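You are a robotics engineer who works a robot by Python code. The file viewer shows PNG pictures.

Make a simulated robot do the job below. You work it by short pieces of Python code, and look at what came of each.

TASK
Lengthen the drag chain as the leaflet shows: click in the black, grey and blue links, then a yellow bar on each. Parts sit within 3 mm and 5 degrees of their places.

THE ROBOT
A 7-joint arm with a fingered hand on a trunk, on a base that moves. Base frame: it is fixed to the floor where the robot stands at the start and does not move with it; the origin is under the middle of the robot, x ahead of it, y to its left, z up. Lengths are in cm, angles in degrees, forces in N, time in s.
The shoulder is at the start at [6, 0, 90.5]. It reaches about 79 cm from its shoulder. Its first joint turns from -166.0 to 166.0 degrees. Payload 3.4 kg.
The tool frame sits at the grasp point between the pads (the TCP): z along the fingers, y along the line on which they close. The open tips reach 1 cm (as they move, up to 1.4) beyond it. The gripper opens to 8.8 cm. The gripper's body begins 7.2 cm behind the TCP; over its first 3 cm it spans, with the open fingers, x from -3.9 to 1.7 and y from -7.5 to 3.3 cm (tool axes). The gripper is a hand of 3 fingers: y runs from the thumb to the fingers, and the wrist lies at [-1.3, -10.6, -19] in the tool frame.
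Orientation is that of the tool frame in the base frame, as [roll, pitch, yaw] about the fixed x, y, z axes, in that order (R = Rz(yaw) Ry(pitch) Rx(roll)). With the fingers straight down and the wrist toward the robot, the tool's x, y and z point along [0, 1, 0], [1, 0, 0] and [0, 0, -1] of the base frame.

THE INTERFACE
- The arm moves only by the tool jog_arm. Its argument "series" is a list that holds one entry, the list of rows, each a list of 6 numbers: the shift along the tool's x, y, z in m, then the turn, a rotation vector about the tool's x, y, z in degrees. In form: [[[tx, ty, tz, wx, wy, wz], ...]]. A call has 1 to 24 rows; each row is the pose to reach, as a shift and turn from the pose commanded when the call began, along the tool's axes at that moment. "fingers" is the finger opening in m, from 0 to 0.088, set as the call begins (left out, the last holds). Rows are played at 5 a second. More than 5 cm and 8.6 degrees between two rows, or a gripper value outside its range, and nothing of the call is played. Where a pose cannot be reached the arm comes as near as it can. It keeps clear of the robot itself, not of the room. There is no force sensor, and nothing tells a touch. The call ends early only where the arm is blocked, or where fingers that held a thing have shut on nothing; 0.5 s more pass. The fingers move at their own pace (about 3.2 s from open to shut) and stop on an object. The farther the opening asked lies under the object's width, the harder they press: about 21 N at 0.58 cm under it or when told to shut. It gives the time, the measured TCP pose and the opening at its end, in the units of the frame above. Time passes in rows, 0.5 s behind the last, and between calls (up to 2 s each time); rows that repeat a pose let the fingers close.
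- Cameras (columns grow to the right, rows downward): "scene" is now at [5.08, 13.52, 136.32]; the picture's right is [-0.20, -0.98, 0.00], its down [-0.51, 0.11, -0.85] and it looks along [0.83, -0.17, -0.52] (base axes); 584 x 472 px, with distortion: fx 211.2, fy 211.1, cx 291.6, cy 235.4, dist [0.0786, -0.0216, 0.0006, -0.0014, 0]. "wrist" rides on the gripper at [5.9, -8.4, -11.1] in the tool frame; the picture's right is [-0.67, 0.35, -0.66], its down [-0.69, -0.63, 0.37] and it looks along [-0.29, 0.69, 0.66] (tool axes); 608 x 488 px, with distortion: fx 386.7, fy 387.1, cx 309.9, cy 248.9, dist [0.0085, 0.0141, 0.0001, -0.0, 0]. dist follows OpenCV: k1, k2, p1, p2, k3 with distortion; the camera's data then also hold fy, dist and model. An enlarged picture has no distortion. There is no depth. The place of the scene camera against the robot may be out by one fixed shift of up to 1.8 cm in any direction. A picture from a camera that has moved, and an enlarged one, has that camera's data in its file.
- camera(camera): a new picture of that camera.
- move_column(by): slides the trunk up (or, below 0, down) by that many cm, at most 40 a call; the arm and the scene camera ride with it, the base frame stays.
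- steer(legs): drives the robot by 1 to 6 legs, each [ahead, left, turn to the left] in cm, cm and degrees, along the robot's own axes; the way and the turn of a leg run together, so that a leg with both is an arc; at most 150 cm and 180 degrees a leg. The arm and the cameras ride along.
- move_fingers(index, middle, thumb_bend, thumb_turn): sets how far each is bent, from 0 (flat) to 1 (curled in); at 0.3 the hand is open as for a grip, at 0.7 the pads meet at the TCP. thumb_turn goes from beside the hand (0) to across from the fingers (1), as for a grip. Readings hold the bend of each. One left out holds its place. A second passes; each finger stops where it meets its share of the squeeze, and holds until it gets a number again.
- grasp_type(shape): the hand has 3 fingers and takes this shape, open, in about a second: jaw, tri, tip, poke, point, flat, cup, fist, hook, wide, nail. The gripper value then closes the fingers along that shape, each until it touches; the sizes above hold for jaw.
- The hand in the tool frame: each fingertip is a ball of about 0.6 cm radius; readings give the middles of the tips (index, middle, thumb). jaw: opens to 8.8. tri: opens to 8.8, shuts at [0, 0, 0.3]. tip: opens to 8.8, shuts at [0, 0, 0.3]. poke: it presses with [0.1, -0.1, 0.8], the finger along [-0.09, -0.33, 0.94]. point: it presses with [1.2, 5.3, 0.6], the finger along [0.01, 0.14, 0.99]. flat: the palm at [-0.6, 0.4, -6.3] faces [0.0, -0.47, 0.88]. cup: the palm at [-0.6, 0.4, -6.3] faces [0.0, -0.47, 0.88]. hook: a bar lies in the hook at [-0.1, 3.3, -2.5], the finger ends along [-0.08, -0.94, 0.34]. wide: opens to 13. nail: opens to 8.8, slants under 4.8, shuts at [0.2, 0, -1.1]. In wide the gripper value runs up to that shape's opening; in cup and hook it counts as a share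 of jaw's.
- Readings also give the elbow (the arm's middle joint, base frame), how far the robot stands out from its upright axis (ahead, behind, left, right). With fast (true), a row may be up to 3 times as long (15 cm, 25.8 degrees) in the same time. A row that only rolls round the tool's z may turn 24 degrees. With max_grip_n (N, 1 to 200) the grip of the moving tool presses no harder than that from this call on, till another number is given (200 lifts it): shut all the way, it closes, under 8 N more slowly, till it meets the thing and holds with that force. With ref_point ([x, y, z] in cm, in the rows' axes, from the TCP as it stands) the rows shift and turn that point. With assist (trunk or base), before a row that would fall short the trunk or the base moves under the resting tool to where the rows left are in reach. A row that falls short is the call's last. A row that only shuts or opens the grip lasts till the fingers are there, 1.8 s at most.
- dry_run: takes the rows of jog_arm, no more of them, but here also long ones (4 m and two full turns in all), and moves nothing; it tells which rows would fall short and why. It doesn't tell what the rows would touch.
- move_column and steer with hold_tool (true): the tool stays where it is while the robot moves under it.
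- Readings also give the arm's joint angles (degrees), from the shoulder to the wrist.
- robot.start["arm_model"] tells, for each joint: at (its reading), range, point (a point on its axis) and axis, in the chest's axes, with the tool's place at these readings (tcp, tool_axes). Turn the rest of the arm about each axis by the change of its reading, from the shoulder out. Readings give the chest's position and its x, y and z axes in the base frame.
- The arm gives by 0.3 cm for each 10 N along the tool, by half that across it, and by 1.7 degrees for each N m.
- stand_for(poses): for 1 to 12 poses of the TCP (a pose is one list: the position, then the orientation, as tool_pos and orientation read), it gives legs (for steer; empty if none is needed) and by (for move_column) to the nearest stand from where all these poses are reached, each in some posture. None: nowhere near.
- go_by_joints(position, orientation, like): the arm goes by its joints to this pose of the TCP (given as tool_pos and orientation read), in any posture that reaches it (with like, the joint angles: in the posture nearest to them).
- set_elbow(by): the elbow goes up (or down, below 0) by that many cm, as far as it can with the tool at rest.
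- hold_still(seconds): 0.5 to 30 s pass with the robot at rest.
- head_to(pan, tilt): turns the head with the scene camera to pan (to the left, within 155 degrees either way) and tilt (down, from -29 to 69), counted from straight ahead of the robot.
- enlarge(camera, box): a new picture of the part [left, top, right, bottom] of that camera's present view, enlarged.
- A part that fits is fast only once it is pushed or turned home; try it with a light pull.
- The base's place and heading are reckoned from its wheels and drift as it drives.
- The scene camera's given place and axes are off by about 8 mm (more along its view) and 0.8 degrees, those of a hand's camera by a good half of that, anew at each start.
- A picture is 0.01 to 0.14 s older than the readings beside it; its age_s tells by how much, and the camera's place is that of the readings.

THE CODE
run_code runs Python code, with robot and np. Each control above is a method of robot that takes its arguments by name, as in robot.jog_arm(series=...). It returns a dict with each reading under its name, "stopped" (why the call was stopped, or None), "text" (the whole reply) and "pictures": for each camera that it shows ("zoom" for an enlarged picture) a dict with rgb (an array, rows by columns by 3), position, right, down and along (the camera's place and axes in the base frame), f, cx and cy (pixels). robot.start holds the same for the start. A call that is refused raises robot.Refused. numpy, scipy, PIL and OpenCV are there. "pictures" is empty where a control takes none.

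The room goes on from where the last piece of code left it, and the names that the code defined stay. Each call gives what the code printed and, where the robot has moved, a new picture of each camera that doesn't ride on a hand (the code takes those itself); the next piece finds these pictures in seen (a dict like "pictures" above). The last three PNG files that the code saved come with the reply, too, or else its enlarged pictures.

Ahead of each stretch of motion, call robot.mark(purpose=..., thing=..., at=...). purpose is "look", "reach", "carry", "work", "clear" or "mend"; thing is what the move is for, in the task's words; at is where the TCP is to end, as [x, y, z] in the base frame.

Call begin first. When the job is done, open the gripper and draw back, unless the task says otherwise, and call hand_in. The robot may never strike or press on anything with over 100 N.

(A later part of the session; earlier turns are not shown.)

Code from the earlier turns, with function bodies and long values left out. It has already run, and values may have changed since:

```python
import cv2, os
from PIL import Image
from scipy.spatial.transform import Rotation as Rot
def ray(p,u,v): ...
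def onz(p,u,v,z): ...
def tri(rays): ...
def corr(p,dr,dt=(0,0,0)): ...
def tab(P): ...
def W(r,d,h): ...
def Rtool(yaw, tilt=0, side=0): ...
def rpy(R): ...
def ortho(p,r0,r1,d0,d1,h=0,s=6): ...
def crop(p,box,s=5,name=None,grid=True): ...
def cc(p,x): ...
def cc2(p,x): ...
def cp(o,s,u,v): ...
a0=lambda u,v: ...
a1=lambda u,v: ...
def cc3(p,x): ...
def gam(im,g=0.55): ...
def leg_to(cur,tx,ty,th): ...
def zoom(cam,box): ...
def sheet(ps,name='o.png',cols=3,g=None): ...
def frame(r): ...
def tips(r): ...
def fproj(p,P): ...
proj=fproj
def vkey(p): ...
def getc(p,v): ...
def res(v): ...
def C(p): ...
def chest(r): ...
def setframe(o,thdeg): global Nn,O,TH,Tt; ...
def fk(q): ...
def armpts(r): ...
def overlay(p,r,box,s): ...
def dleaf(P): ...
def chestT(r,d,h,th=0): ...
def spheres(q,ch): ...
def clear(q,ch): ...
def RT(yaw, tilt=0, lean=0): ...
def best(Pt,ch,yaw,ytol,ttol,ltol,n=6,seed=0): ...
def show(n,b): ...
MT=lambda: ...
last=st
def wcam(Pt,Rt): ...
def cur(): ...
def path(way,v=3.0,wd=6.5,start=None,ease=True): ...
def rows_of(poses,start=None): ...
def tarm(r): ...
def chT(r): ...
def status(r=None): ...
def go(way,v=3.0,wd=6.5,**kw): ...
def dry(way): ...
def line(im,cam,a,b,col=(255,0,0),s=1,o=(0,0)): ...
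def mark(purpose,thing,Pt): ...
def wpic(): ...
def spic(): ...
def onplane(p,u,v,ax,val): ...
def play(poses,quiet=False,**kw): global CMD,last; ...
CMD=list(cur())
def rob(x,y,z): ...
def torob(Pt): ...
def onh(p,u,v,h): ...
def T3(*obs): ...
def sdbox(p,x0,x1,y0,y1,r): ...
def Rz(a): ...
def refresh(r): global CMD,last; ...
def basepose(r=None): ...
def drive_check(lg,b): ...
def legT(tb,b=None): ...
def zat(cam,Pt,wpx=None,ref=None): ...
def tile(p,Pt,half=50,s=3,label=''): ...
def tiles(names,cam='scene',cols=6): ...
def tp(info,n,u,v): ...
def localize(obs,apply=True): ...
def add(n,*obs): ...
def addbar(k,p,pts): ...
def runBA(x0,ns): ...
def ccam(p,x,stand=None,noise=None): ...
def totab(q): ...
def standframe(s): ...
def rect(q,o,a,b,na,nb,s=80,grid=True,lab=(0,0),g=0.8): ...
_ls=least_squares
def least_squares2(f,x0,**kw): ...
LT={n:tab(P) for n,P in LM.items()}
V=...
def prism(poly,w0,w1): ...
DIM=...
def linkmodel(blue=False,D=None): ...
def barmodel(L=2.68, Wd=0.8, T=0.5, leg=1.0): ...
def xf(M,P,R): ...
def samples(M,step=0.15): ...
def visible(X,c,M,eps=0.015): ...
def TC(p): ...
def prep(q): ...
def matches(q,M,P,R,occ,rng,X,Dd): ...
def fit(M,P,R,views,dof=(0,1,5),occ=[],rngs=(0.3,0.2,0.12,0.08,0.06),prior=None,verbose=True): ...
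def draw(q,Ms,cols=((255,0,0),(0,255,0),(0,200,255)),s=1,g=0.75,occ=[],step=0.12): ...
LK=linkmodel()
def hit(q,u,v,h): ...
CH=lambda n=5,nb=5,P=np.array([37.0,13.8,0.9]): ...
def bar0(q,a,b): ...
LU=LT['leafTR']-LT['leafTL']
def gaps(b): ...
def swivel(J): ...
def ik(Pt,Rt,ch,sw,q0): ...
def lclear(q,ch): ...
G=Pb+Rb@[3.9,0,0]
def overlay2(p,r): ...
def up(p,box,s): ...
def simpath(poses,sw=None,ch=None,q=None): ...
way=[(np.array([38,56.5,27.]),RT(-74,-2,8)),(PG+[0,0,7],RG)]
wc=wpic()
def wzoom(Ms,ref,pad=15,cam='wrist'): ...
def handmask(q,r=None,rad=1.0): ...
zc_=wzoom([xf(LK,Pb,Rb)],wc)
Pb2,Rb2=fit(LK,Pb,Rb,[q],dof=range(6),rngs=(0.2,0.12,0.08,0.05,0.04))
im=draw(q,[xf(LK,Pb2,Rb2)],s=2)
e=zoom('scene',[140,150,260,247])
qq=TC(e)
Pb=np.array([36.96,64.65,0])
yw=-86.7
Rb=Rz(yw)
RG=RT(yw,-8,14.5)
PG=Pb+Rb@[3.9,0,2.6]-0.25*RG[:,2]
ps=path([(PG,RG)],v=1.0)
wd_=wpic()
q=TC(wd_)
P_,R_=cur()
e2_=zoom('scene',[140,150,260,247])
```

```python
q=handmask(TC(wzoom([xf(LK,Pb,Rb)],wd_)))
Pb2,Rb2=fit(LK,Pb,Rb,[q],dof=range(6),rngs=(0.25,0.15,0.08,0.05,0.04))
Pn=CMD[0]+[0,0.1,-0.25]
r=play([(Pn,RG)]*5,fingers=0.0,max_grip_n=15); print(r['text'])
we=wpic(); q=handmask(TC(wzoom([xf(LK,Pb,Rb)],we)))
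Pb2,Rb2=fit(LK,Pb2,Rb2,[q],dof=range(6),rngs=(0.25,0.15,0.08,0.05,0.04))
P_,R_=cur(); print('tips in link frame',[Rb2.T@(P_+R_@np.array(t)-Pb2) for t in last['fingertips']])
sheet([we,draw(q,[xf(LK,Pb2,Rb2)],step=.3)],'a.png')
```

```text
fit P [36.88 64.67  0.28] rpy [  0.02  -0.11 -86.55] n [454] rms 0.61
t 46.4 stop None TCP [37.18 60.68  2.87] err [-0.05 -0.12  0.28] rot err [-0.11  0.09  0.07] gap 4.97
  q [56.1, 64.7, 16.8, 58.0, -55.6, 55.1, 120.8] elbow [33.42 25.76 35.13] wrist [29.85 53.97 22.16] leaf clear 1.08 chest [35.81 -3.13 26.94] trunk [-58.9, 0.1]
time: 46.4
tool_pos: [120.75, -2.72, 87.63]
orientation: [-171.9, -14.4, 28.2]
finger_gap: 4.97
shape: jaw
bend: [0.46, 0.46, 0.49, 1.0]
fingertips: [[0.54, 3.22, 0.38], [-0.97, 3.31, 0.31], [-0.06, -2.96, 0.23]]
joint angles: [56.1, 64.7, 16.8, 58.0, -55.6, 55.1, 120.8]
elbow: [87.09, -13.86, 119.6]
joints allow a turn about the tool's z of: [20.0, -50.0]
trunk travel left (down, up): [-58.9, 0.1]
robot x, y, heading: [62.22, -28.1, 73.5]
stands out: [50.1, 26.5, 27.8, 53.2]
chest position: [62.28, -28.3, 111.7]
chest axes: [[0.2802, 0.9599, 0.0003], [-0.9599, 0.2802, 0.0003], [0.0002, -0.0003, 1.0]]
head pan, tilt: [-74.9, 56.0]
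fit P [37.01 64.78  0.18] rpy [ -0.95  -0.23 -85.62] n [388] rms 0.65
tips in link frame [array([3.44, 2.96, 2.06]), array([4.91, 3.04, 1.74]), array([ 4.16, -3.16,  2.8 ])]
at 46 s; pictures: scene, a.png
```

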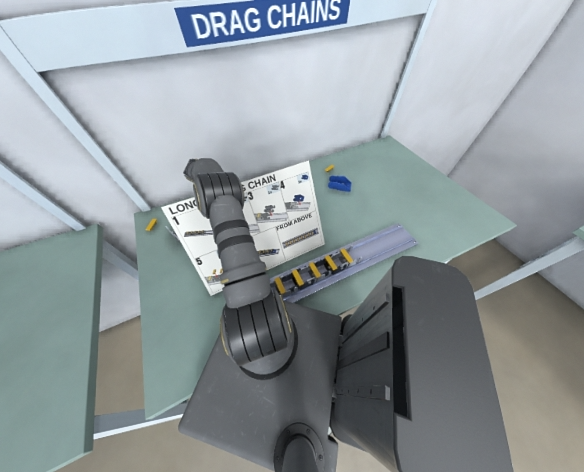

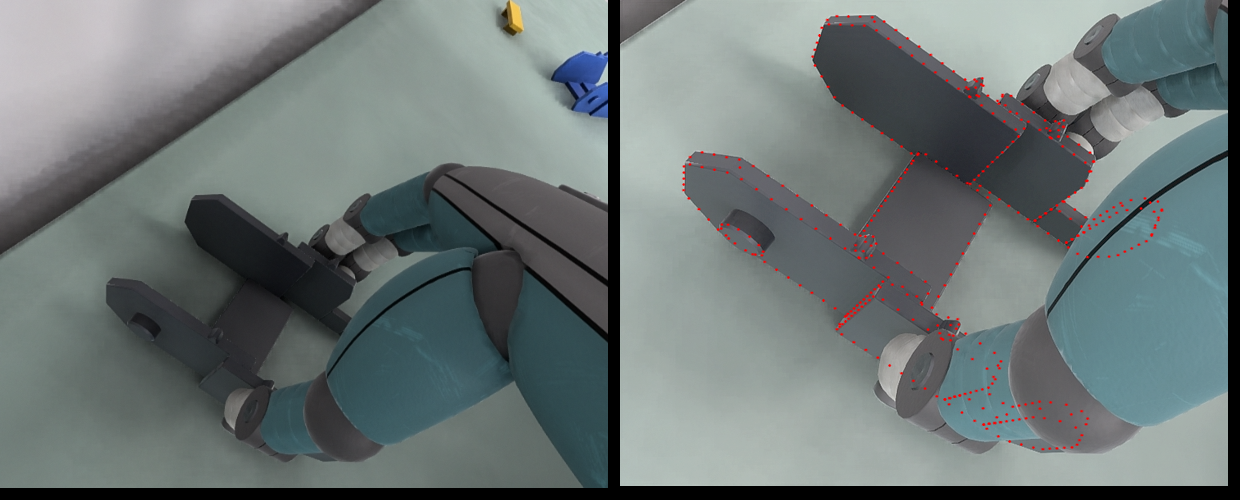

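```python
P_,R_=cur(); HP,HR=R_.T@(Pb2-P_),R_.T@Rb2     # link in hand
def tool_for(Pl,Rl): R=Rl@HR.T; return np.array(Pl)-R@HP,R
SLOT=np.array([67.0,13.8,0.9+0.2])
Pi,Ri=tool_for(SLOT+[0,0,6.0],np.eye(3)); print(Pi)
way=[(CMD[0]+[0,0,4],RG),(np.array([38,58.5,20]),RG),(np.array([45,51,35.]),RT(-70,-8,12)),(np.array([59,37,37.]),RT(-42,-8,12)),(np.array([69,21,25.]),RT(-14,-8,13)),(Pi,Ri)]
ps=path(way,v=4.2,wd=7); print(len(ps))
def heldclear(ps,M):
    X=np.vstack([Vv for Vv,E,H in M])@HR.T+HP; print('held part to leaflet %.1f'%min(dleaf(X@R.T+P).min() for P,R in ps))
heldclear(ps,LK); q=simpath(ps); print(spheres(q,chT(last))[3])
dry(way)
Pi2,_=tool_for(SLOT+[6,0,0],np.eye(3)); dry(way+[(Pi-[0,0,6.5],Ri),(Pi2,Ri)])
```

```text
[71.11 13.61  9.78]
25
held part to leaflet 5.4
min leaf clearance 1.73, max ik err 0.00 end q [150.  42.  23.  87.  18.  64. -87.]
[[31.27  0.88 11.63]
 [31.27  0.89 26.98]
 [36.41 -0.13 32.77]
 [50.95 -1.67 44.18]
 [60.83  0.25 41.1 ]
 [77.33  5.37 28.94]
 [75.84  8.87 23.08]]
every row is in reach
fingertips at the last pose, as now bent (base frame): [[94.6, -51.4, 93.9], [95.3, -52.6, 93.7], [89.3, -54.5, 94.8]]
every row is in reach
fingertips at the last pose, as now bent (base frame): [[97.1, -56.8, 87.9], [97.8, -58.0, 87.7], [91.8, -60.0, 88.8]]
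at 46 s; pictures: scene
```

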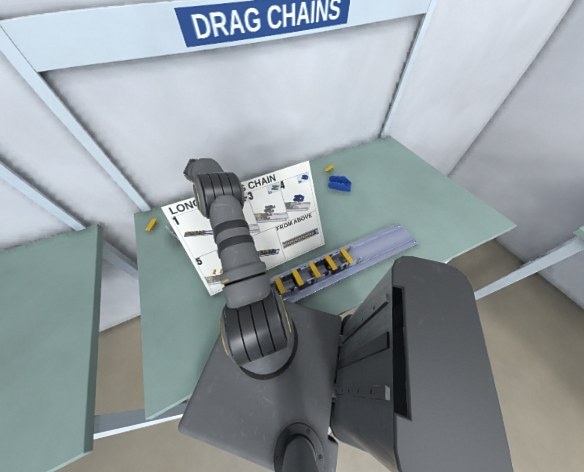

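```python
mark('carry','black link',Pi-[0,0,6])
way=way[:4]+[(np.array([69,20,24.]),RT(-14,-8,13)),(Pi+[0,0.5,6],Ri)]
ps=path(way,v=4.3,wd=7); print(len(ps)); heldclear(ps,LK)
play(ps); print(swivel(tarm(last)))
def held(): P,R=cur(); return P+R@HP,R@HR
wf=wpic(); q=TC(wf)
sheet([wf,draw(q,[xf(LK,*held()),CH()],step=.3)],'a.png')
```

```text
24
held part to leaflet 5.1
t 52.4 stop None TCP [71.06 13.97 15.83] err [-0.05 -0.13  0.06] rot err [ 0.12  0.06 -0.1 ] gap 4.86
  q [132.6, 33.3, -0.1, 84.8, 32.7, 75.1, -91.3] elbow [48.3   2.72 46.75] wrist [77.14  5.84 35.11] leaf clear 15.67 chest [35.77 -3.16 26.83] trunk [-58.9, 0.1]
0.03280216193745543
at 52 s; pictures: scene, a.png
```

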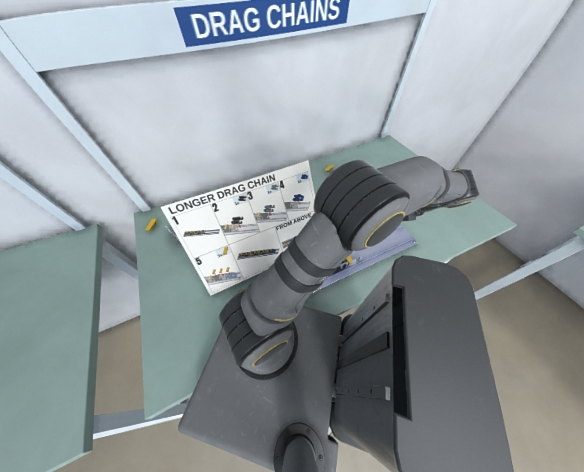

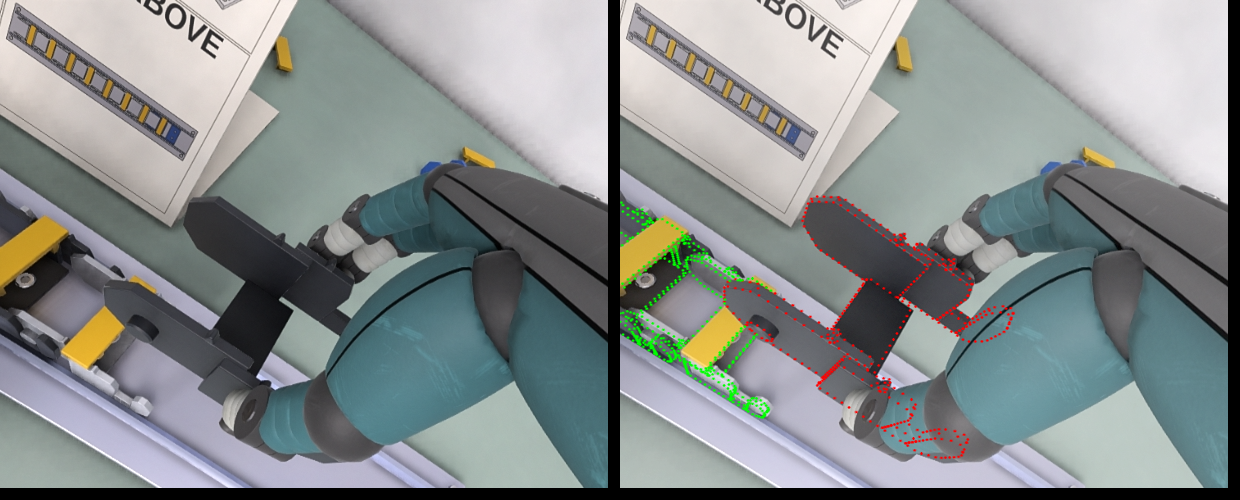

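```python
DIM.update(hch=0.45,sch=0.3,sh=0.75,l0=1.82,l1=2.16,lh=0.4,bL=2.68,bW=0.8,bT=0.5)
def linkmodel(blue=False,D=None):
    D=D or DIM; H=D['H']; n=D['nose']; c=D['ch']; s=D['sl']; M=[]; a,b,lh=D['l0'],D['l1'],D['lh']
    for g in (1,-1):
        wi=(g*D['wi0'],g*D['wi1']); wo=(g*D['wo0'],g*D['wo1'])
        M.append(prism([(-n,c),(-n+c,0),(D['ui'],0),(D['ui'],H),(-n+c,H),(-n,H-c)],*wi))
        pp=prism([(0.5*np.cos(t),H/2+0.5*np.sin(t)) for t in np.arange(12)*np.pi/6],g*D['wi1'],g*D['pw']); M.append((pp[0],pp[1][:24],pp[2]))
        M.append(prism([(a,H),(b,H),(b-.14,H+lh),(a+.08,H+lh)],*wi)); M.append(prism([(6-b,H),(6-a,H),(6-a-.08,H+lh),(6-b+.14,H+lh)],*wo))
        if blue:
            M.append(prism([(D['uo'],0),(D.get('bl',8.6),0),(D.get('bl',8.6),0.7),(D.get('bt',5.0),H),(D['uo'],H)],*wo))
        else:
            M.append(prism([(D['uo'],0),(6-s,0),(6-s,H-D['sh']),(6-s-D['sch'],H),(D['uo'],H)],*wo))
            M.append(prism([(6-s,0),(6+s,0),(6+s,H/2-s),(6-s,H/2-s)],*wo))
            k=D['hook']; M.append(prism([(6+s,0),(k-D['hch'],0),(k,c),(k,H-c),(k-D['hch'],H),(6+s+D['sch'],H),(6+s,H-D['sh'])],*wo))
    M.append(prism([(D['cb0'],0),(D['cb1'],0),(D['cb1'],D['cbh']),(D['cb0'],D['cbh'])],-D['wi0'],D['wi0']))
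    return M
def chainmodel(idx,bars,D=None):
    D=D or DIM; L=linkmodel(False,D); B=barmodel(D['bL'],D['bW'],D['bT'])[:1]; I=np.eye(3)
    return sum([xf(linkmodel(True,D) if i==7 else L,np.array([6.*(i-5),0,0]),I) for i in idx]+[xf(B,np.array([6.*(i-5)+3,0,D['H']]),I) for i in bars],[])
def rails(P=np.array([67,13.8,0.9]),R=np.eye(3)): return xf([prism([(-33,0),(24,0),(24,0.85),(-33,0.85)],g*2.95,g*3.5) for g in (1,-1)],P,R)
zh=handmask(TC(wzoom([xf(LK,*held())],wf))); Hh_=fit(LK,*held(),[zh],dof=range(6),rngs=(0.2,0.12,0.08,0.05,0.04))
zk=handmask(TC(zoom('wrist',[0,200,290,433]))); zk2=handmask(TC(zoom('wrist',[0,270,200,430])))
M34=chainmodel([3,4],[3,4]); Ck=fit(M34,SLOT,np.eye(3),[zk,zk2],dof=range(6),occ=xf(LK,*Hh_)+rails(),rngs=(0.3,0.2,0.12,0.08,0.05))
sets=[(lambda D:linkmodel(False,D),handmask(TC(zc_),r=dict(last,fingertips=[[0.5,4.41,0.23],[-0.88,4.39,0.24],[-0.03,-4.43,0.19]],tool_pos=W(37.16,60.76,10.23),orientation=[-171.9,-14.4,28.2])),[Pb+[0,0,.2],Rb],[]),(lambda D:linkmodel(False,D),zh,list(Hh_),[]),
      (lambda D:chainmodel([3,4],[3,4],D),zk,list(Ck),xf(LK,*Hh_)+rails()),(lambda D:chainmodel([3,4],[3,4],D),V['L4'],[SLOT-[0,0,.2],np.eye(3)],rails()),
      (lambda D:chainmodel([0,1,2],[1,2],D),V['f2'],[SLOT-[0,0,.2],np.eye(3)],rails()),(lambda D:chainmodel([0,1],[0],D),V['f1'],[SLOT-[0,0,.2],np.eye(3)],rails())]
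keys=['wi0','wi1','wo0','wo1','H','nose','ch','uo','ui','sl','hook','cb0','cb1','cbh','pw','hch','sch','sh','bL','bW','bT']
def samples_like(M,M0,step=0.15):
    X=[]
    for (Vv,E,H),(V0,_,_) in zip(M,M0):
        for i,j in E:
            k=max(1,int(np.linalg.norm(V0[j]-V0[i])/step)); t=(np.arange(k)+.5)/k; X.append(Vv[i]+t[:,None]*(Vv[j]-Vv[i]))
    return np.vstack(X)
for it,rg in enumerate((0.1,0.07,0.05)):
    dat=[]
    for mk,q,po,occ in sets:
        M0=mk(DIM); po[:]=fit(M0,*po,[q],dof=range(6),occ=occ,rngs=(rg*1.5,rg),verbose=it==2); X,Dd=samples(M0); m=matches(q,M0,*po,occ,rg,X,Dd)
        J=np.stack([(samples_like(mk(dict(DIM,**{k:DIM[k]+0.01})),M0)-X)[m[0]]/0.01 for k in keys],-1); dat.append((q,po,X[m[0]],J,m))
    def res(x):
        out=[x[:len(keys)]*20]
        for k,(q,po,X,J,(i,uv,n,w_)) in enumerate(dat):
            z=x[len(keys)+6*k:][:6]; c=X.mean(0); Y=(X+J@x[:len(keys)]-c)@Rot.from_rotvec(np.radians(z[3:])).as_matrix().T+c+z[:3]
            out.append(((proj(q,Y@po[1].T+po[0])-uv)*n).sum(1)*w_)
        return np.concatenate(out)
    s=_ls(res,np.zeros(len(keys)+6*len(dat)),loss='cauchy',f_scale=1.0)
    for k,dx in zip(keys,s.x): DIM[k]=round(float(DIM[k]+dx),3)
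print(DIM)
```

```text
fit P [67.03 14.11 13.24] rpy [-0.27 -1.24 -0.2 ] n [427] rms 0.69
fit P [67.2  13.66  1.23] rpy [ 0.48 -0.51 -0.35] n [576, 414] rms 0.67
fit P [36.89 64.68  0.39] rpy [  0.1    0.23 -86.58] n [566] rms 0.59
fit P [67.01 14.08 13.35] rpy [ 0.14 -1.   -0.28] n [428] rms 0.43
fit P [67.12 13.67  1.14] rpy [ 0.87 -0.05 -0.24] n [603] rms 0.64
fit P [66.88 13.67  1.37] rpy [ 0.11  0.31 -0.04] n [1305] rms 0.61
fit P [66.93 13.75  1.07] rpy [-0.08 -0.12 -0.06] n [991] rms 0.57
fit P [66.93 13.75  1.07] rpy [ 0.03 -0.1  -0.06] n [535] rms 0.61
{'wi0': 1.948, 'wi1': 2.293, 'wo0': 2.351, 'wo1': 2.677, 'H': 3.542, 'nose': 1.565, 'ch': 0.921, 'uo': 2.608, 'ui': 3.397, 'sl': 0.542, 'hook': 7.696, 'cb0': 1.826, 'cb1': 4.206, 'cbh': 0.328, 'pw': 2.63, 'hch': 0.475, 'sch': 0.293, 'sh': 0.81, 'l0': 1.82, 'l1': 2.16, 'lh': 0.4, 'bL': 2.678, 'bW': 0.789, 'bT': 0.461}
at 52 s; pictures: 141_zoom.png, 142_zoom.png, 143_zoom.png
```

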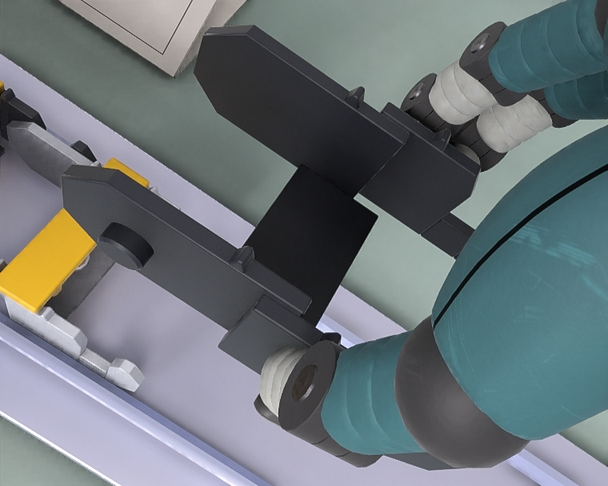

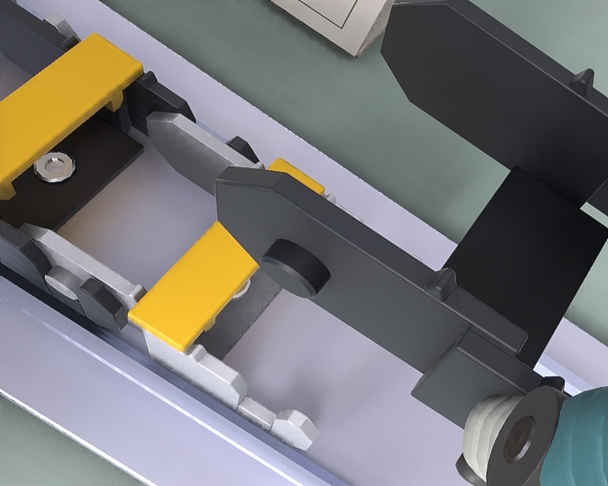

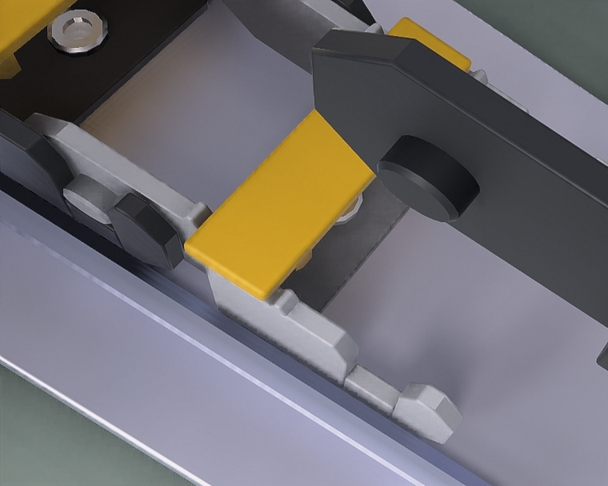

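```python
LK=linkmodel(); LB=linkmodel(True); BAR=barmodel(DIM['bL'],DIM['bW'],DIM['bT'])
def rails(P=np.array([67,13.8,0.9]),R=np.eye(3)): return xf([prism([(-33,0),(24,0),(24,0.85),(-33,0.85)],g*2.9,g*3.5) for g in (1,-1)],P,R)
Hh_=tuple(sets[1][2]); Ck=(np.array([67.12,13.69,1.2]),Rz(-0.15))
def sethand(H):
    global HP,HR
    P,R=cur(); HP,HR=R.T@(H[0]-P),R.T@H[1]
def cmd_for(H,Pl,Rl):
    # commanded tool pose that moves the held part from measured pose H to (Pl,Rl)
    Q=Rl@H[1].T; return np.array(Pl)+Q@(CMD[0]-H[0]),Q@CMD[1]
def rel(H,Ck,k=0):
    return Ck[1].T@(H[0]-Ck[0])-[6*k,0,0],rpy(Ck[1].T@H[1])
def measure(MH,idx,bars,k=0,cdof=range(6),name='a.png',hr=(0.15,0.1,0.06,0.04,0.03),cr=(0.25,0.15,0.1,0.06,0.04,0.03)):
    global Hh_,Ck,wl,zh,zk
    wl=wpic(); H0=held(); MC=chainmodel(idx,bars)
    zh=handmask(TC(wzoom([xf(MH,*H0)],wl))); zk=handmask(TC(wzoom([xf(chainmodel(idx[-1:],[]),*Ck)],wl))); full=handmask(TC(wl))
    Hh_=fit(MH,*H0,[zh],dof=range(6),occ=xf(MC,*Ck)+rails(*Ck),rngs=hr)
    Ck=fit(MC,*Ck,[zk,full],dof=cdof,occ=xf(MH,*Hh_)+rails(*Ck),rngs=cr); sethand(Hh_)
    print('REL',*rel(Hh_,Ck,k)); Ms=[xf(MH,*Hh_),xf(MC,*Ck)]
    sheet([gam(wl['rgb'],0.75),draw(zh,Ms,step=.2,occ=rails(*Ck)),draw(zk,Ms,step=.2,occ=rails(*Ck))],name)
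sethand(Hh_)
go([cmd_for(Hh_,Ck[0]+[0,0,4.3],Ck[1])],v=1.8)
measure(LK,[3,4],[3,4])
```

```text
t 54.2 stop None TCP [71.1  13.45  7.92] err [-0.17 -0.28  0.07] rot err [-0.02  0.06 -0.35] gap 4.77
  q [133.2, 42.6, -0.2, 85.8, 34.2, 67.7, -97.1] elbow [51.29  2.83 43.71] wrist [77.63  5.35 27.07] leaf clear 13.24 chest [35.77 -3.16 26.83] trunk [-58.9, 0.1]
fit P [67.02 13.49  5.6 ] rpy [-0.24  0.67 -0.93] n [434] rms 0.42
fit P [67.04 13.83  1.24] rpy [-0.18 -0.13 -0.27] n [916, 881] rms 0.61
REL [-0.02 -0.36  4.36] [-0.06  0.8  -0.66]
at 54 s; pictures: scene, a.png
```

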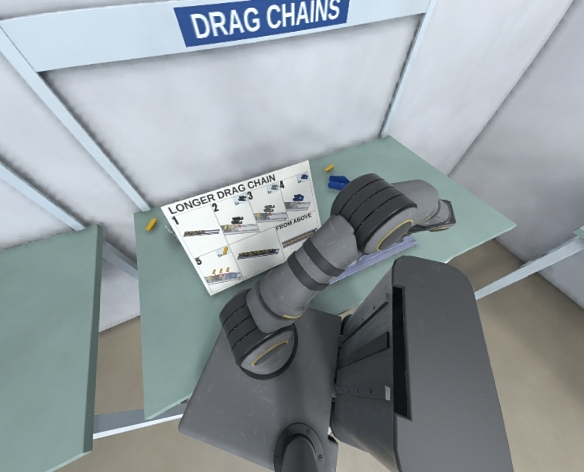

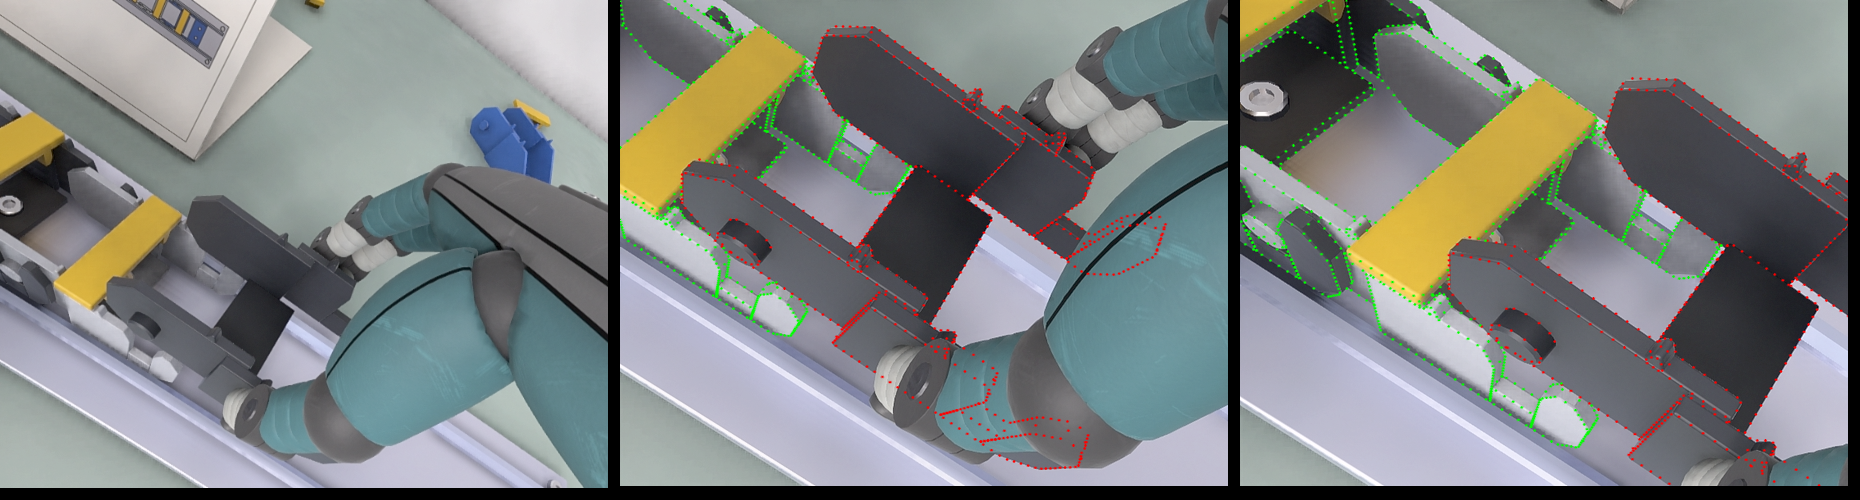

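```python
print(last['fingertips'],last['bend'])
def level(Ck): return Rz(rpy(Ck[1])[2])
def step_to(dz,k=0,off=(0,0),v=0.5,rot=True,**kw):
    Pl=Ck[0]+Ck[1]@[6*k+off[0],off[1],0]+[0,0,dz]; t=cmd_for(Hh_,Pl,Ck[1] if rot else Hh_[1]); print('move',t[0]-CMD[0]); return go([t],v=v,**kw)
step_to(3.9)
measure(LK,[3,4],[3,4]); print(last['fingertips'],last['bend'])
```

```text
[[0.34, 3.1, 0.32], [-0.88, 3.16, 0.31], [-0.03, -3.01, 0.21]] [0.47, 0.46, 0.51, 1.0]
move [-0.01  0.39 -0.4 ]
t 55.6 stop None TCP [71.18 13.78  7.5 ] err [-0.07 -0.34  0.05] rot err [0.02 0.06 0.16] gap 4.74
  q [132.9, 42.9, 0.1, 86.1, 34.2, 66.6, -98.3] elbow [51.38  2.96 43.6 ] wrist [77.51  5.76 26.68] leaf clear 12.81 chest [35.78 -3.17 26.83] trunk [-58.9, 0.1]
fit P [67.18 13.82  5.14] rpy [-0.03 -0.28  0.17] n [431] rms 0.42
fit P [67.15 13.89  1.34] rpy [-0.02 -0.2  -0.25] n [890, 870] rms 0.60
REL [ 0.04 -0.07  3.79] [-0.01 -0.08  0.42]
[[0.34, 3.1, 0.32], [-0.88, 3.16, 0.31], [-0.03, -3.01, 0.21]] [0.47, 0.46, 0.51, 1.0]
at 56 s; pictures: scene, a.png
```

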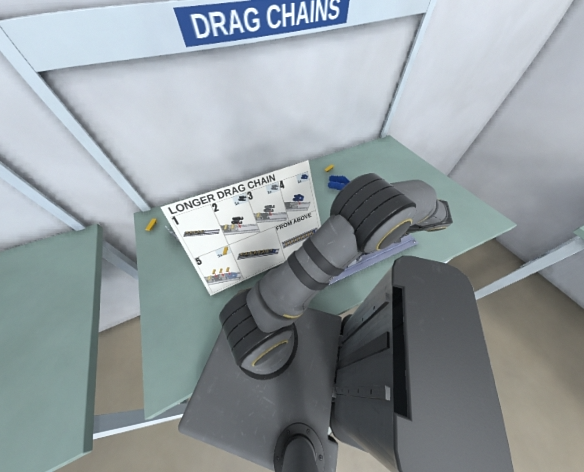

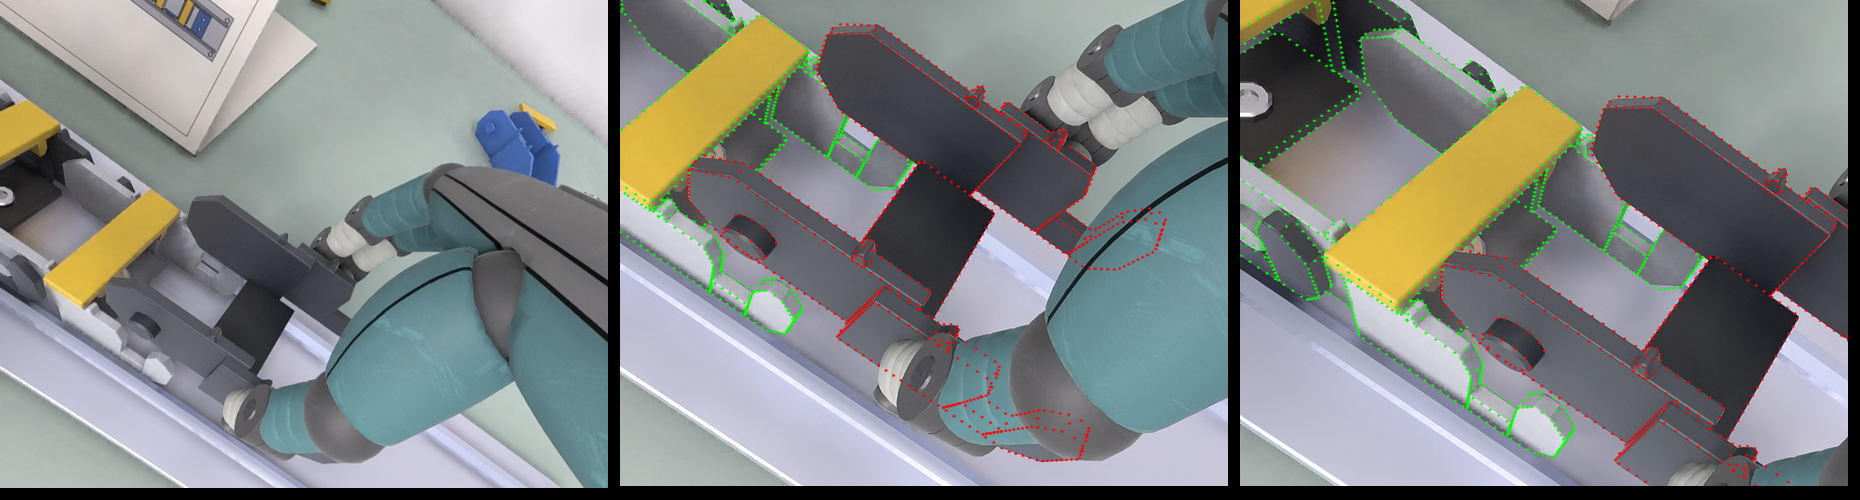

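```python
def enter(dz,k=0,off=(0,0),v=0.35,yawgain=0.6,**kw):
    d,a=rel(Hh_,Ck,k); Rl=Rz(-a[2]*yawgain)@Hh_[1]; B=Ck[0]+Ck[1]@[6*k+off[0],off[1],0]
    t1=cmd_for(Hh_,B+[0,0,d[2]-0.03],Rl); t2=cmd_for(Hh_,B+[0,0,dz],Rl); print('move',t2[0]-CMD[0])
    return play([t1]+path([t2],v=v,start=t1,ease=False),**kw)
enter(3.15)
measure(LK,[3,4],[3,4],hr=(0.25,0.15,0.1,0.06,0.04,0.03)); print(last['fingertips'],last['bend'])
```

```text
move [-0.03  0.05 -0.65]
t 56.6 stop None TCP [70.93 13.92  6.82] err [-0.3  -0.24  0.02] rot err [ 0.02  0.16 -0.29] gap 4.71
  q [132.8, 43.3, 0.2, 86.7, 34.7, 65.5, -98.4] elbow [51.48  3.02 43.46] wrist [77.3   5.88 26.09] leaf clear 12.43 chest [35.77 -3.16 26.83] trunk [-58.9, 0.1]
fit P [67.13 14.04  4.47] rpy [0.22 0.17 1.18] n [423] rms 0.41
fit P [67.24 14.01  1.17] rpy [-0.09 -0.17 -0.19] n [869, 823] rms 0.58
REL [-0.1   0.02  3.3 ] [0.32 0.34 1.37]
[[0.52, 3.1, 0.24], [-0.88, 3.16, 0.31], [-0.1, -3.01, 0.23]] [0.47, 0.46, 0.53, 1.0]
at 57 s; pictures: scene, a.png
```

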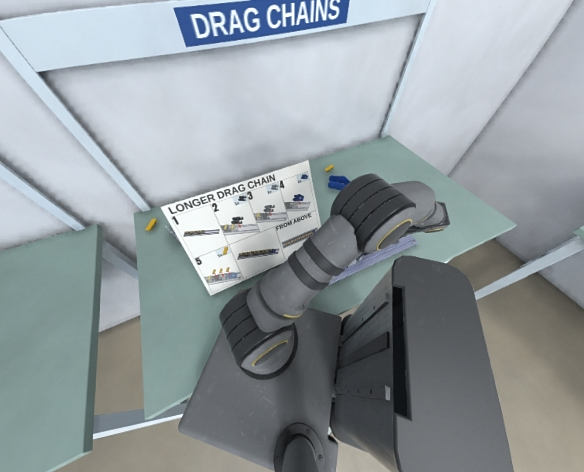

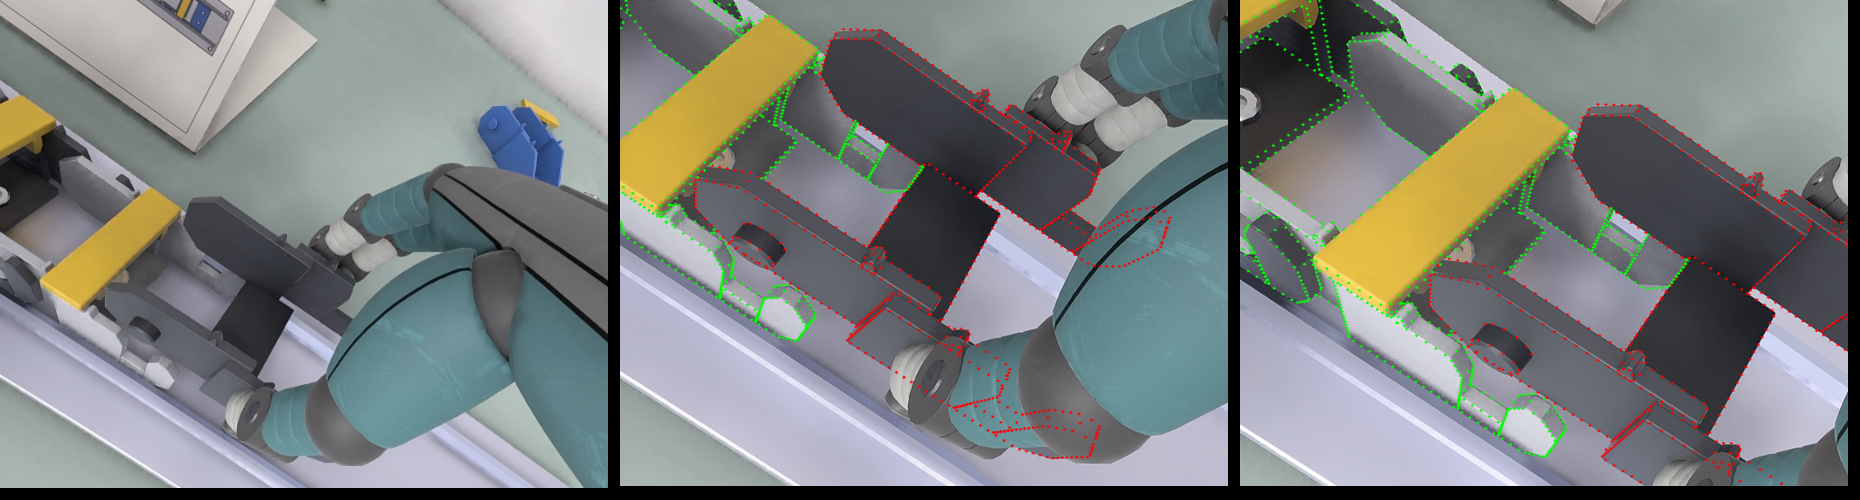

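```python
enter(1.5,v=0.45,yawgain=0.6)
measure(LK,[3,4],[3,4],hr=(0.3,0.2,0.1,0.06,0.04,0.03)); print(last['fingertips'],last['bend'])
```

```text
move [ 0.11 -0.09 -1.8 ]
t 57.9 stop None TCP [71.19 13.82  5.09] err [-0.15 -0.26  0.09] rot err [0.12 0.16 0.3 ] gap 4.79
  q [133.0, 45.9, 0.3, 86.0, 35.2, 63.9, -99.4] elbow [52.23  3.02 42.52] wrist [77.46  5.79 24.29] leaf clear 12.06 chest [35.78 -3.17 26.83] trunk [-58.9, 0.1]
fit P [67.03 13.93  2.78] rpy [ 0.16  0.53 -0.62] n [403] rms 0.40
fit P [67.   14.04  0.89] rpy [ 0.98  0.25 -0.92] n [420, 550] rms 0.71
REL [ 0.03 -0.08  1.89] [-0.83  0.28  0.3 ]
[[0.52, 3.1, 0.24], [-0.88, 3.16, 0.31], [0.03, -3.08, 0.26]] [0.47, 0.46, 0.5, 0.99]
at 58 s; pictures: scene, a.png
```

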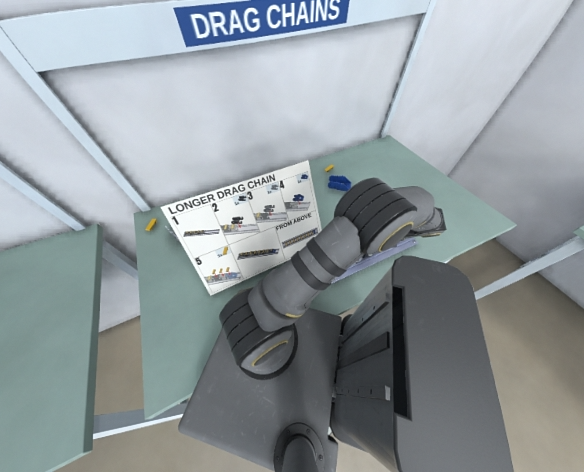

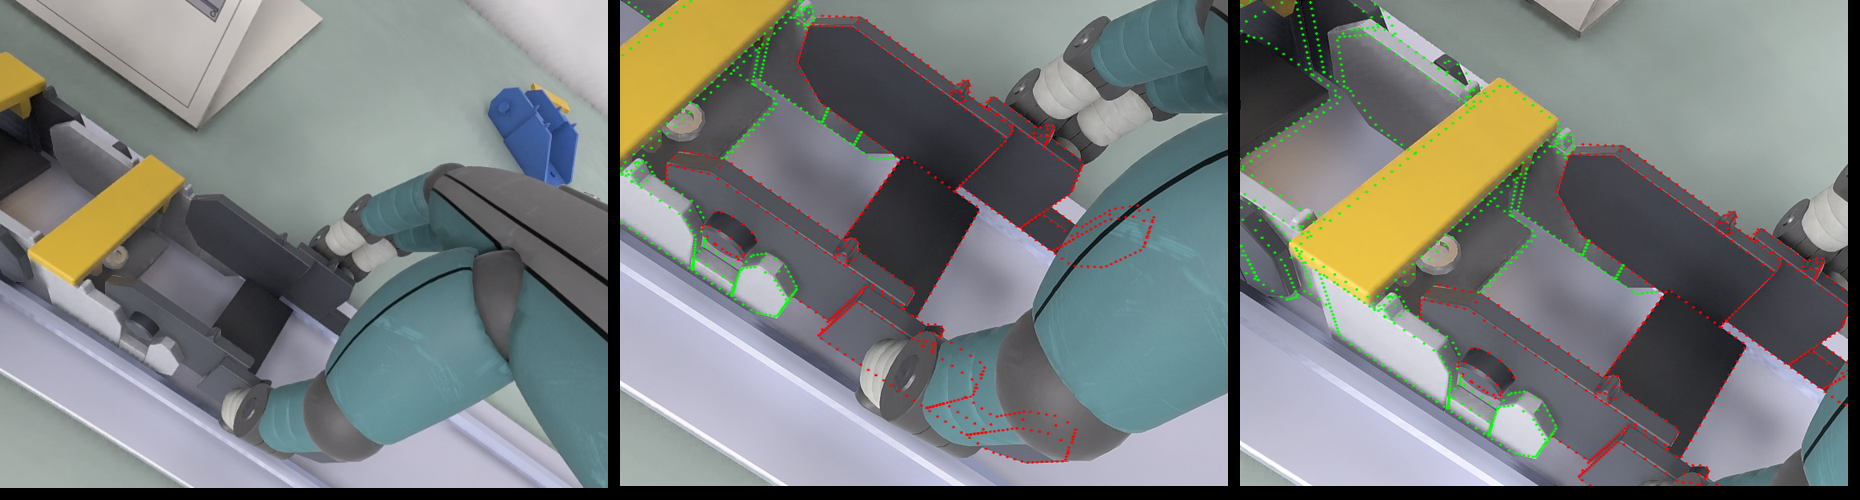

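```python
def score(M,P,R,views,occ):
    X,Dd=samples(M); t=0
    for q in views:
        i,uv,n,w_=matches(q,M,P,R,occ,0.05,X,Dd); t+=(w_*np.exp(-0.5*(((proj(q,X[i]@R.T+P)-uv)*n).sum(1)/1.0)**2)).sum()
    return t
def mfit(M,starts,views,occ,dof=range(6),fine=(0.08,0.05,0.04,0.03)):
    res=[fit(M,P,R,views,dof=(0,1,2),occ=occ,rngs=(0.25,0.15,0.08),verbose=False) for P,R in starts]
    b=max(res,key=lambda r:score(M,*r,views,occ)); return fit(M,*b,views,dof=dof,occ=occ,rngs=fine)
CK0=(np.array([67.12,13.88,1.24]),Rz(-0.24))
def measure(MH,idx,bars,k=0,cdof=range(6),name='a.png',hr=(0.3,0.2,0.1,0.06,0.04,0.03),H0=None):
    global Hh_,Ck,wl,zh,zk
    wl=wpic(); H0=H0 or held(); MC=chainmodel(idx,bars)
    zh=handmask(TC(wzoom([xf(MH,*H0)],wl))); zk=handmask(TC(wzoom([xf(chainmodel(idx[-1:],[]),*Ck)],wl))); full=handmask(TC(wl))
    Hh_=fit(MH,*H0,[zh],dof=range(6),occ=xf(MC,*CK0)+rails(*CK0),rngs=hr)
    Ck=mfit(MC,[(CK0[0]+[a,b,0],CK0[1]) for a,b in ((0,0),(.2,.2),(-.2,.2),(.2,-.2),(-.2,-.2))],[zk,full],xf(MH,*Hh_)+rails(*CK0),cdof); sethand(Hh_)
    print('REL',*rel(Hh_,Ck,k),'tips',last['fingertips']); Ms=[xf(MH,*Hh_),xf(MC,*Ck)]
    sheet([gam(wl['rgb'],0.75),draw(zh,Ms,step=.2,occ=rails(*Ck)),draw(zk,Ms,step=.2,occ=rails(*Ck))],name)
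measure(LK,[3,4],[3,4])
d,a=rel(Hh_,Ck); assert abs(d[0])<0.2 and abs(d[1])<0.12 and 1.3<d[2]<1.9
mark('work','black link',CMD[0]-[0,0,d[2]])
go([(CMD[0]+[-d[0],0,-d[2]-0.1],CMD[1])],v=0.4)
measure(LK,[3,4],[3,4],hr=(0.4,0.3,0.2,0.1,0.06,0.04,0.03))
```

```text
fit P [67.04 13.93  2.79] rpy [ 0.17  0.53 -0.63] n [406] rms 0.41
fit P [67.   13.88  1.27] rpy [-0.1  -0.1  -0.21] n [721, 725] rms 0.59
REL [0.04 0.05 1.52] [ 0.27  0.63 -0.41] tips [[0.52, 3.1, 0.24], [-0.88, 3.16, 0.31], [0.03, -3.08, 0.26]]
t 59.7 stop None TCP [71.1  13.87  3.5 ] err [-0.2  -0.21  0.12] rot err [0.12 0.16 0.3 ] gap 4.79
  q [133.1, 47.9, 0.4, 85.8, 35.6, 62.4, -100.5] elbow [52.74  3.04 41.79] wrist [77.4   5.76 22.77] leaf clear 11.58 chest [35.77 -3.17 26.84] trunk [-58.9, 0.1]
fit P [67.06 14.    1.17] rpy [ 0.21  1.01 -0.55] n [385] rms 0.44
fit P [67.09 13.95  1.09] rpy [-0.01 -0.08 -0.25] n [710, 721] rms 0.58
REL [-0.03  0.05  0.08] [ 0.21  1.1  -0.3 ] tips [[0.52, 3.1, 0.24], [-0.88, 3.16, 0.31], [0.03, -3.08, 0.26]]
at 60 s; pictures: scene, a.png
```

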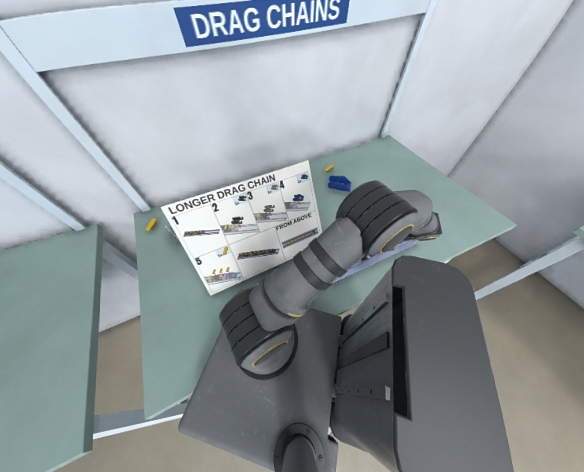

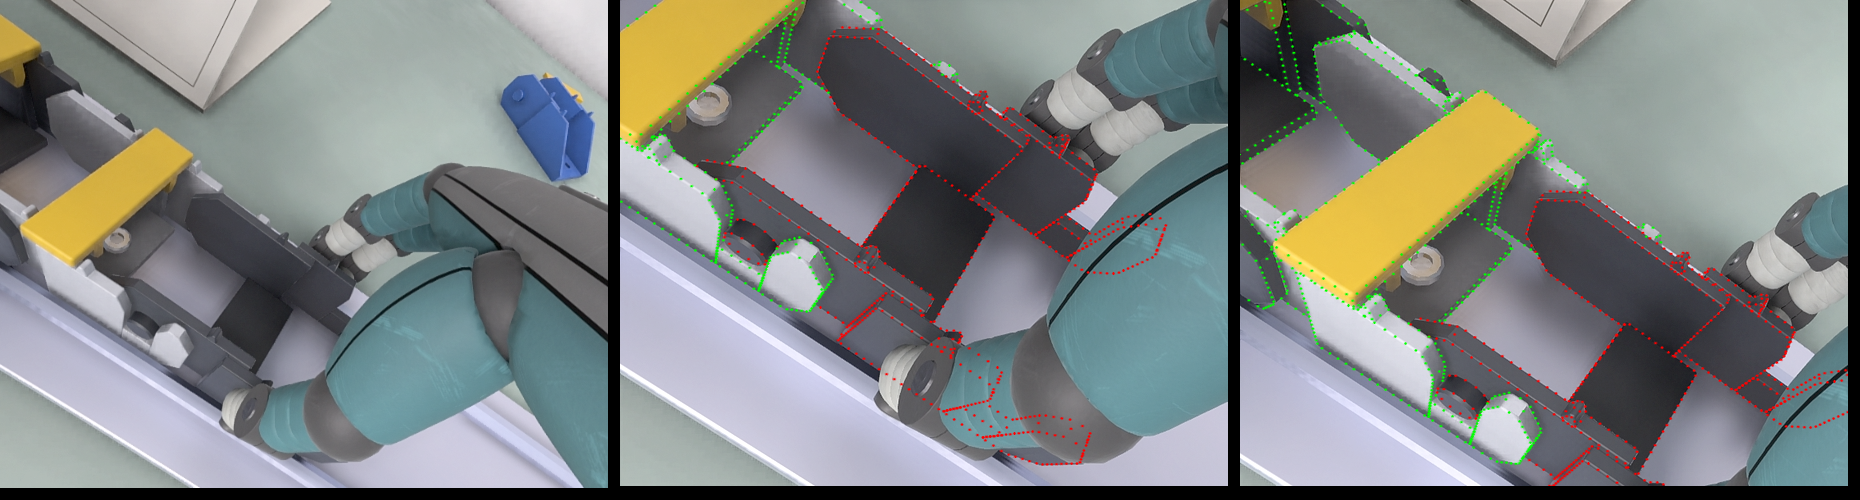

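```python
def Ry(a): return Rot.from_euler('y',a,degrees=True).as_matrix()
Pseat=CMD[0].copy(); Rseat=CMD[1].copy()
go([(Pseat+[0,0,-0.45],Ry(-1.5)@Rseat)],v=0.2)
measure(LK,[3,4],[3,4],H0=Hh_)
```

```text
t 61.0 stop None TCP [71.13 13.92  3.48] err [-0.17 -0.15  0.55] rot err [0.29 0.26 0.16] gap 4.72
  q [133.3, 47.2, 0.7, 87.2, 36.1, 60.6, -101.7] elbow [52.57  2.87 42.  ] wrist [77.    5.65 22.71] leaf clear 11.53 chest [35.79 -3.26 26.78] trunk [-58.9, 0.1]
fit P [66.98 13.98  1.17] rpy [ 0.24  0.19 -0.59] n [379] rms 0.40
fit P [66.98 13.96  1.2 ] rpy [-0.01 -0.07 -0.25] n [700, 726] rms 0.62
REL [-0.01  0.02 -0.03] [ 0.25  0.26 -0.34] tips [[0.52, 3.1, 0.24], [-0.98, 3.17, 0.23], [0.14, -3.09, 0.17]]
at 61 s; pictures: scene, a.png
```

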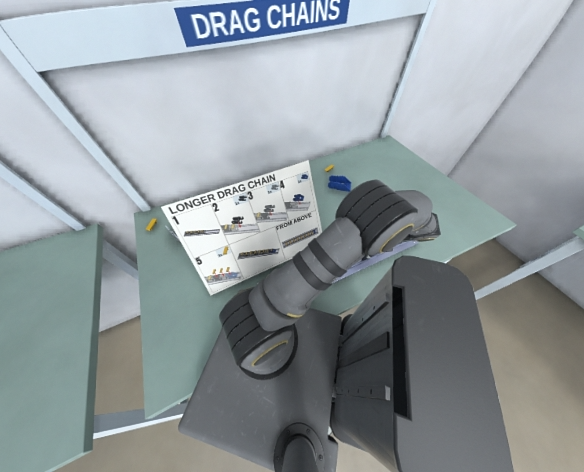

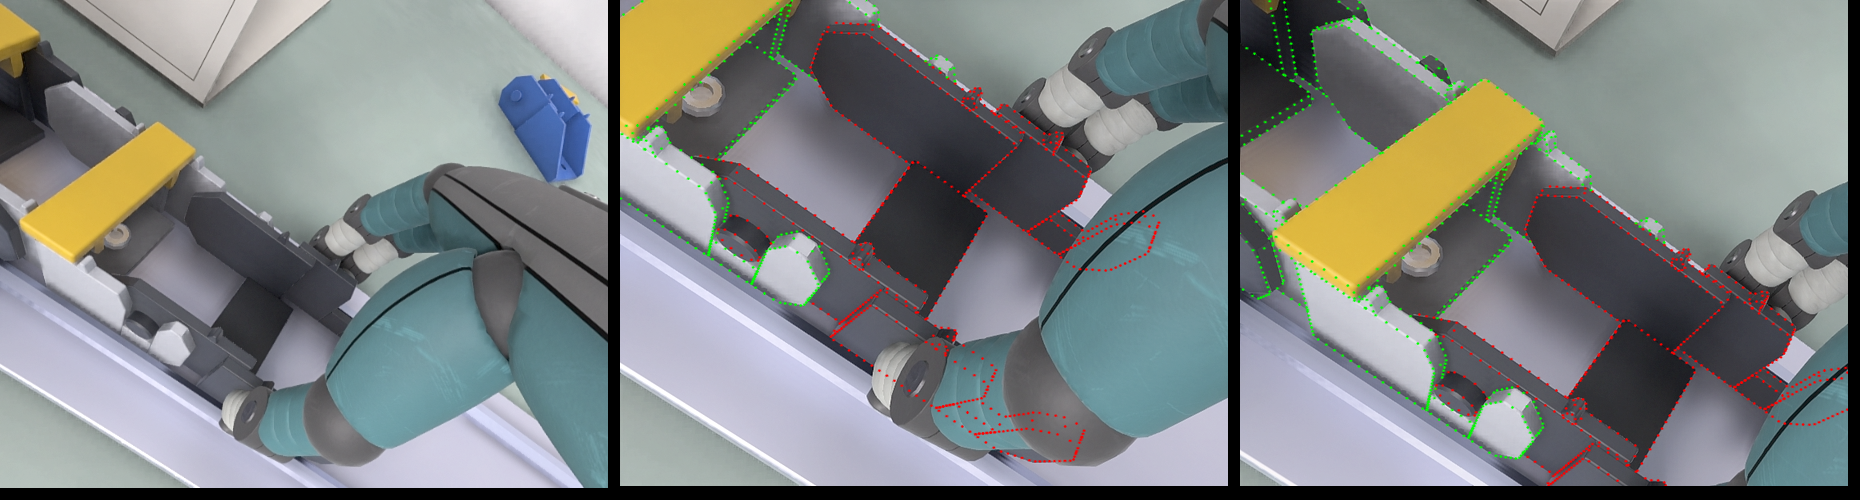

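```python
go([(CMD[0]+[0,0,0.85],CMD[1])],v=0.3)
measure(LK,[3,4],[3,4],H0=Hh_)
```

```text
t 62.2 stop None TCP [71.   13.89  3.68] err [-0.3  -0.18 -0.1 ] rot err [ 0.08 -0.14 -0.29] gap 4.74
  q [133.3, 46.2, 0.6, 88.2, 36.2, 60.1, -101.7] elbow [52.33  3.04 42.4 ] wrist [76.75  5.76 23.08] leaf clear 11.51 chest [35.8  -3.06 26.82] trunk [-58.9, 0.1]
fit P [67.17 13.88  1.14] rpy [ 0.1   0.18 -0.65] n [381] rms 0.43
fit P [67.18 13.87  1.15] rpy [-0.11 -0.05 -0.31] n [705, 720] rms 0.58
REL [-0.01  0.01 -0.01] [ 0.21  0.23 -0.33] tips [[0.52, 3.1, 0.24], [-0.89, 3.15, 0.36], [0.01, -3.0, 0.41]]
at 62 s; pictures: scene, a.png
```

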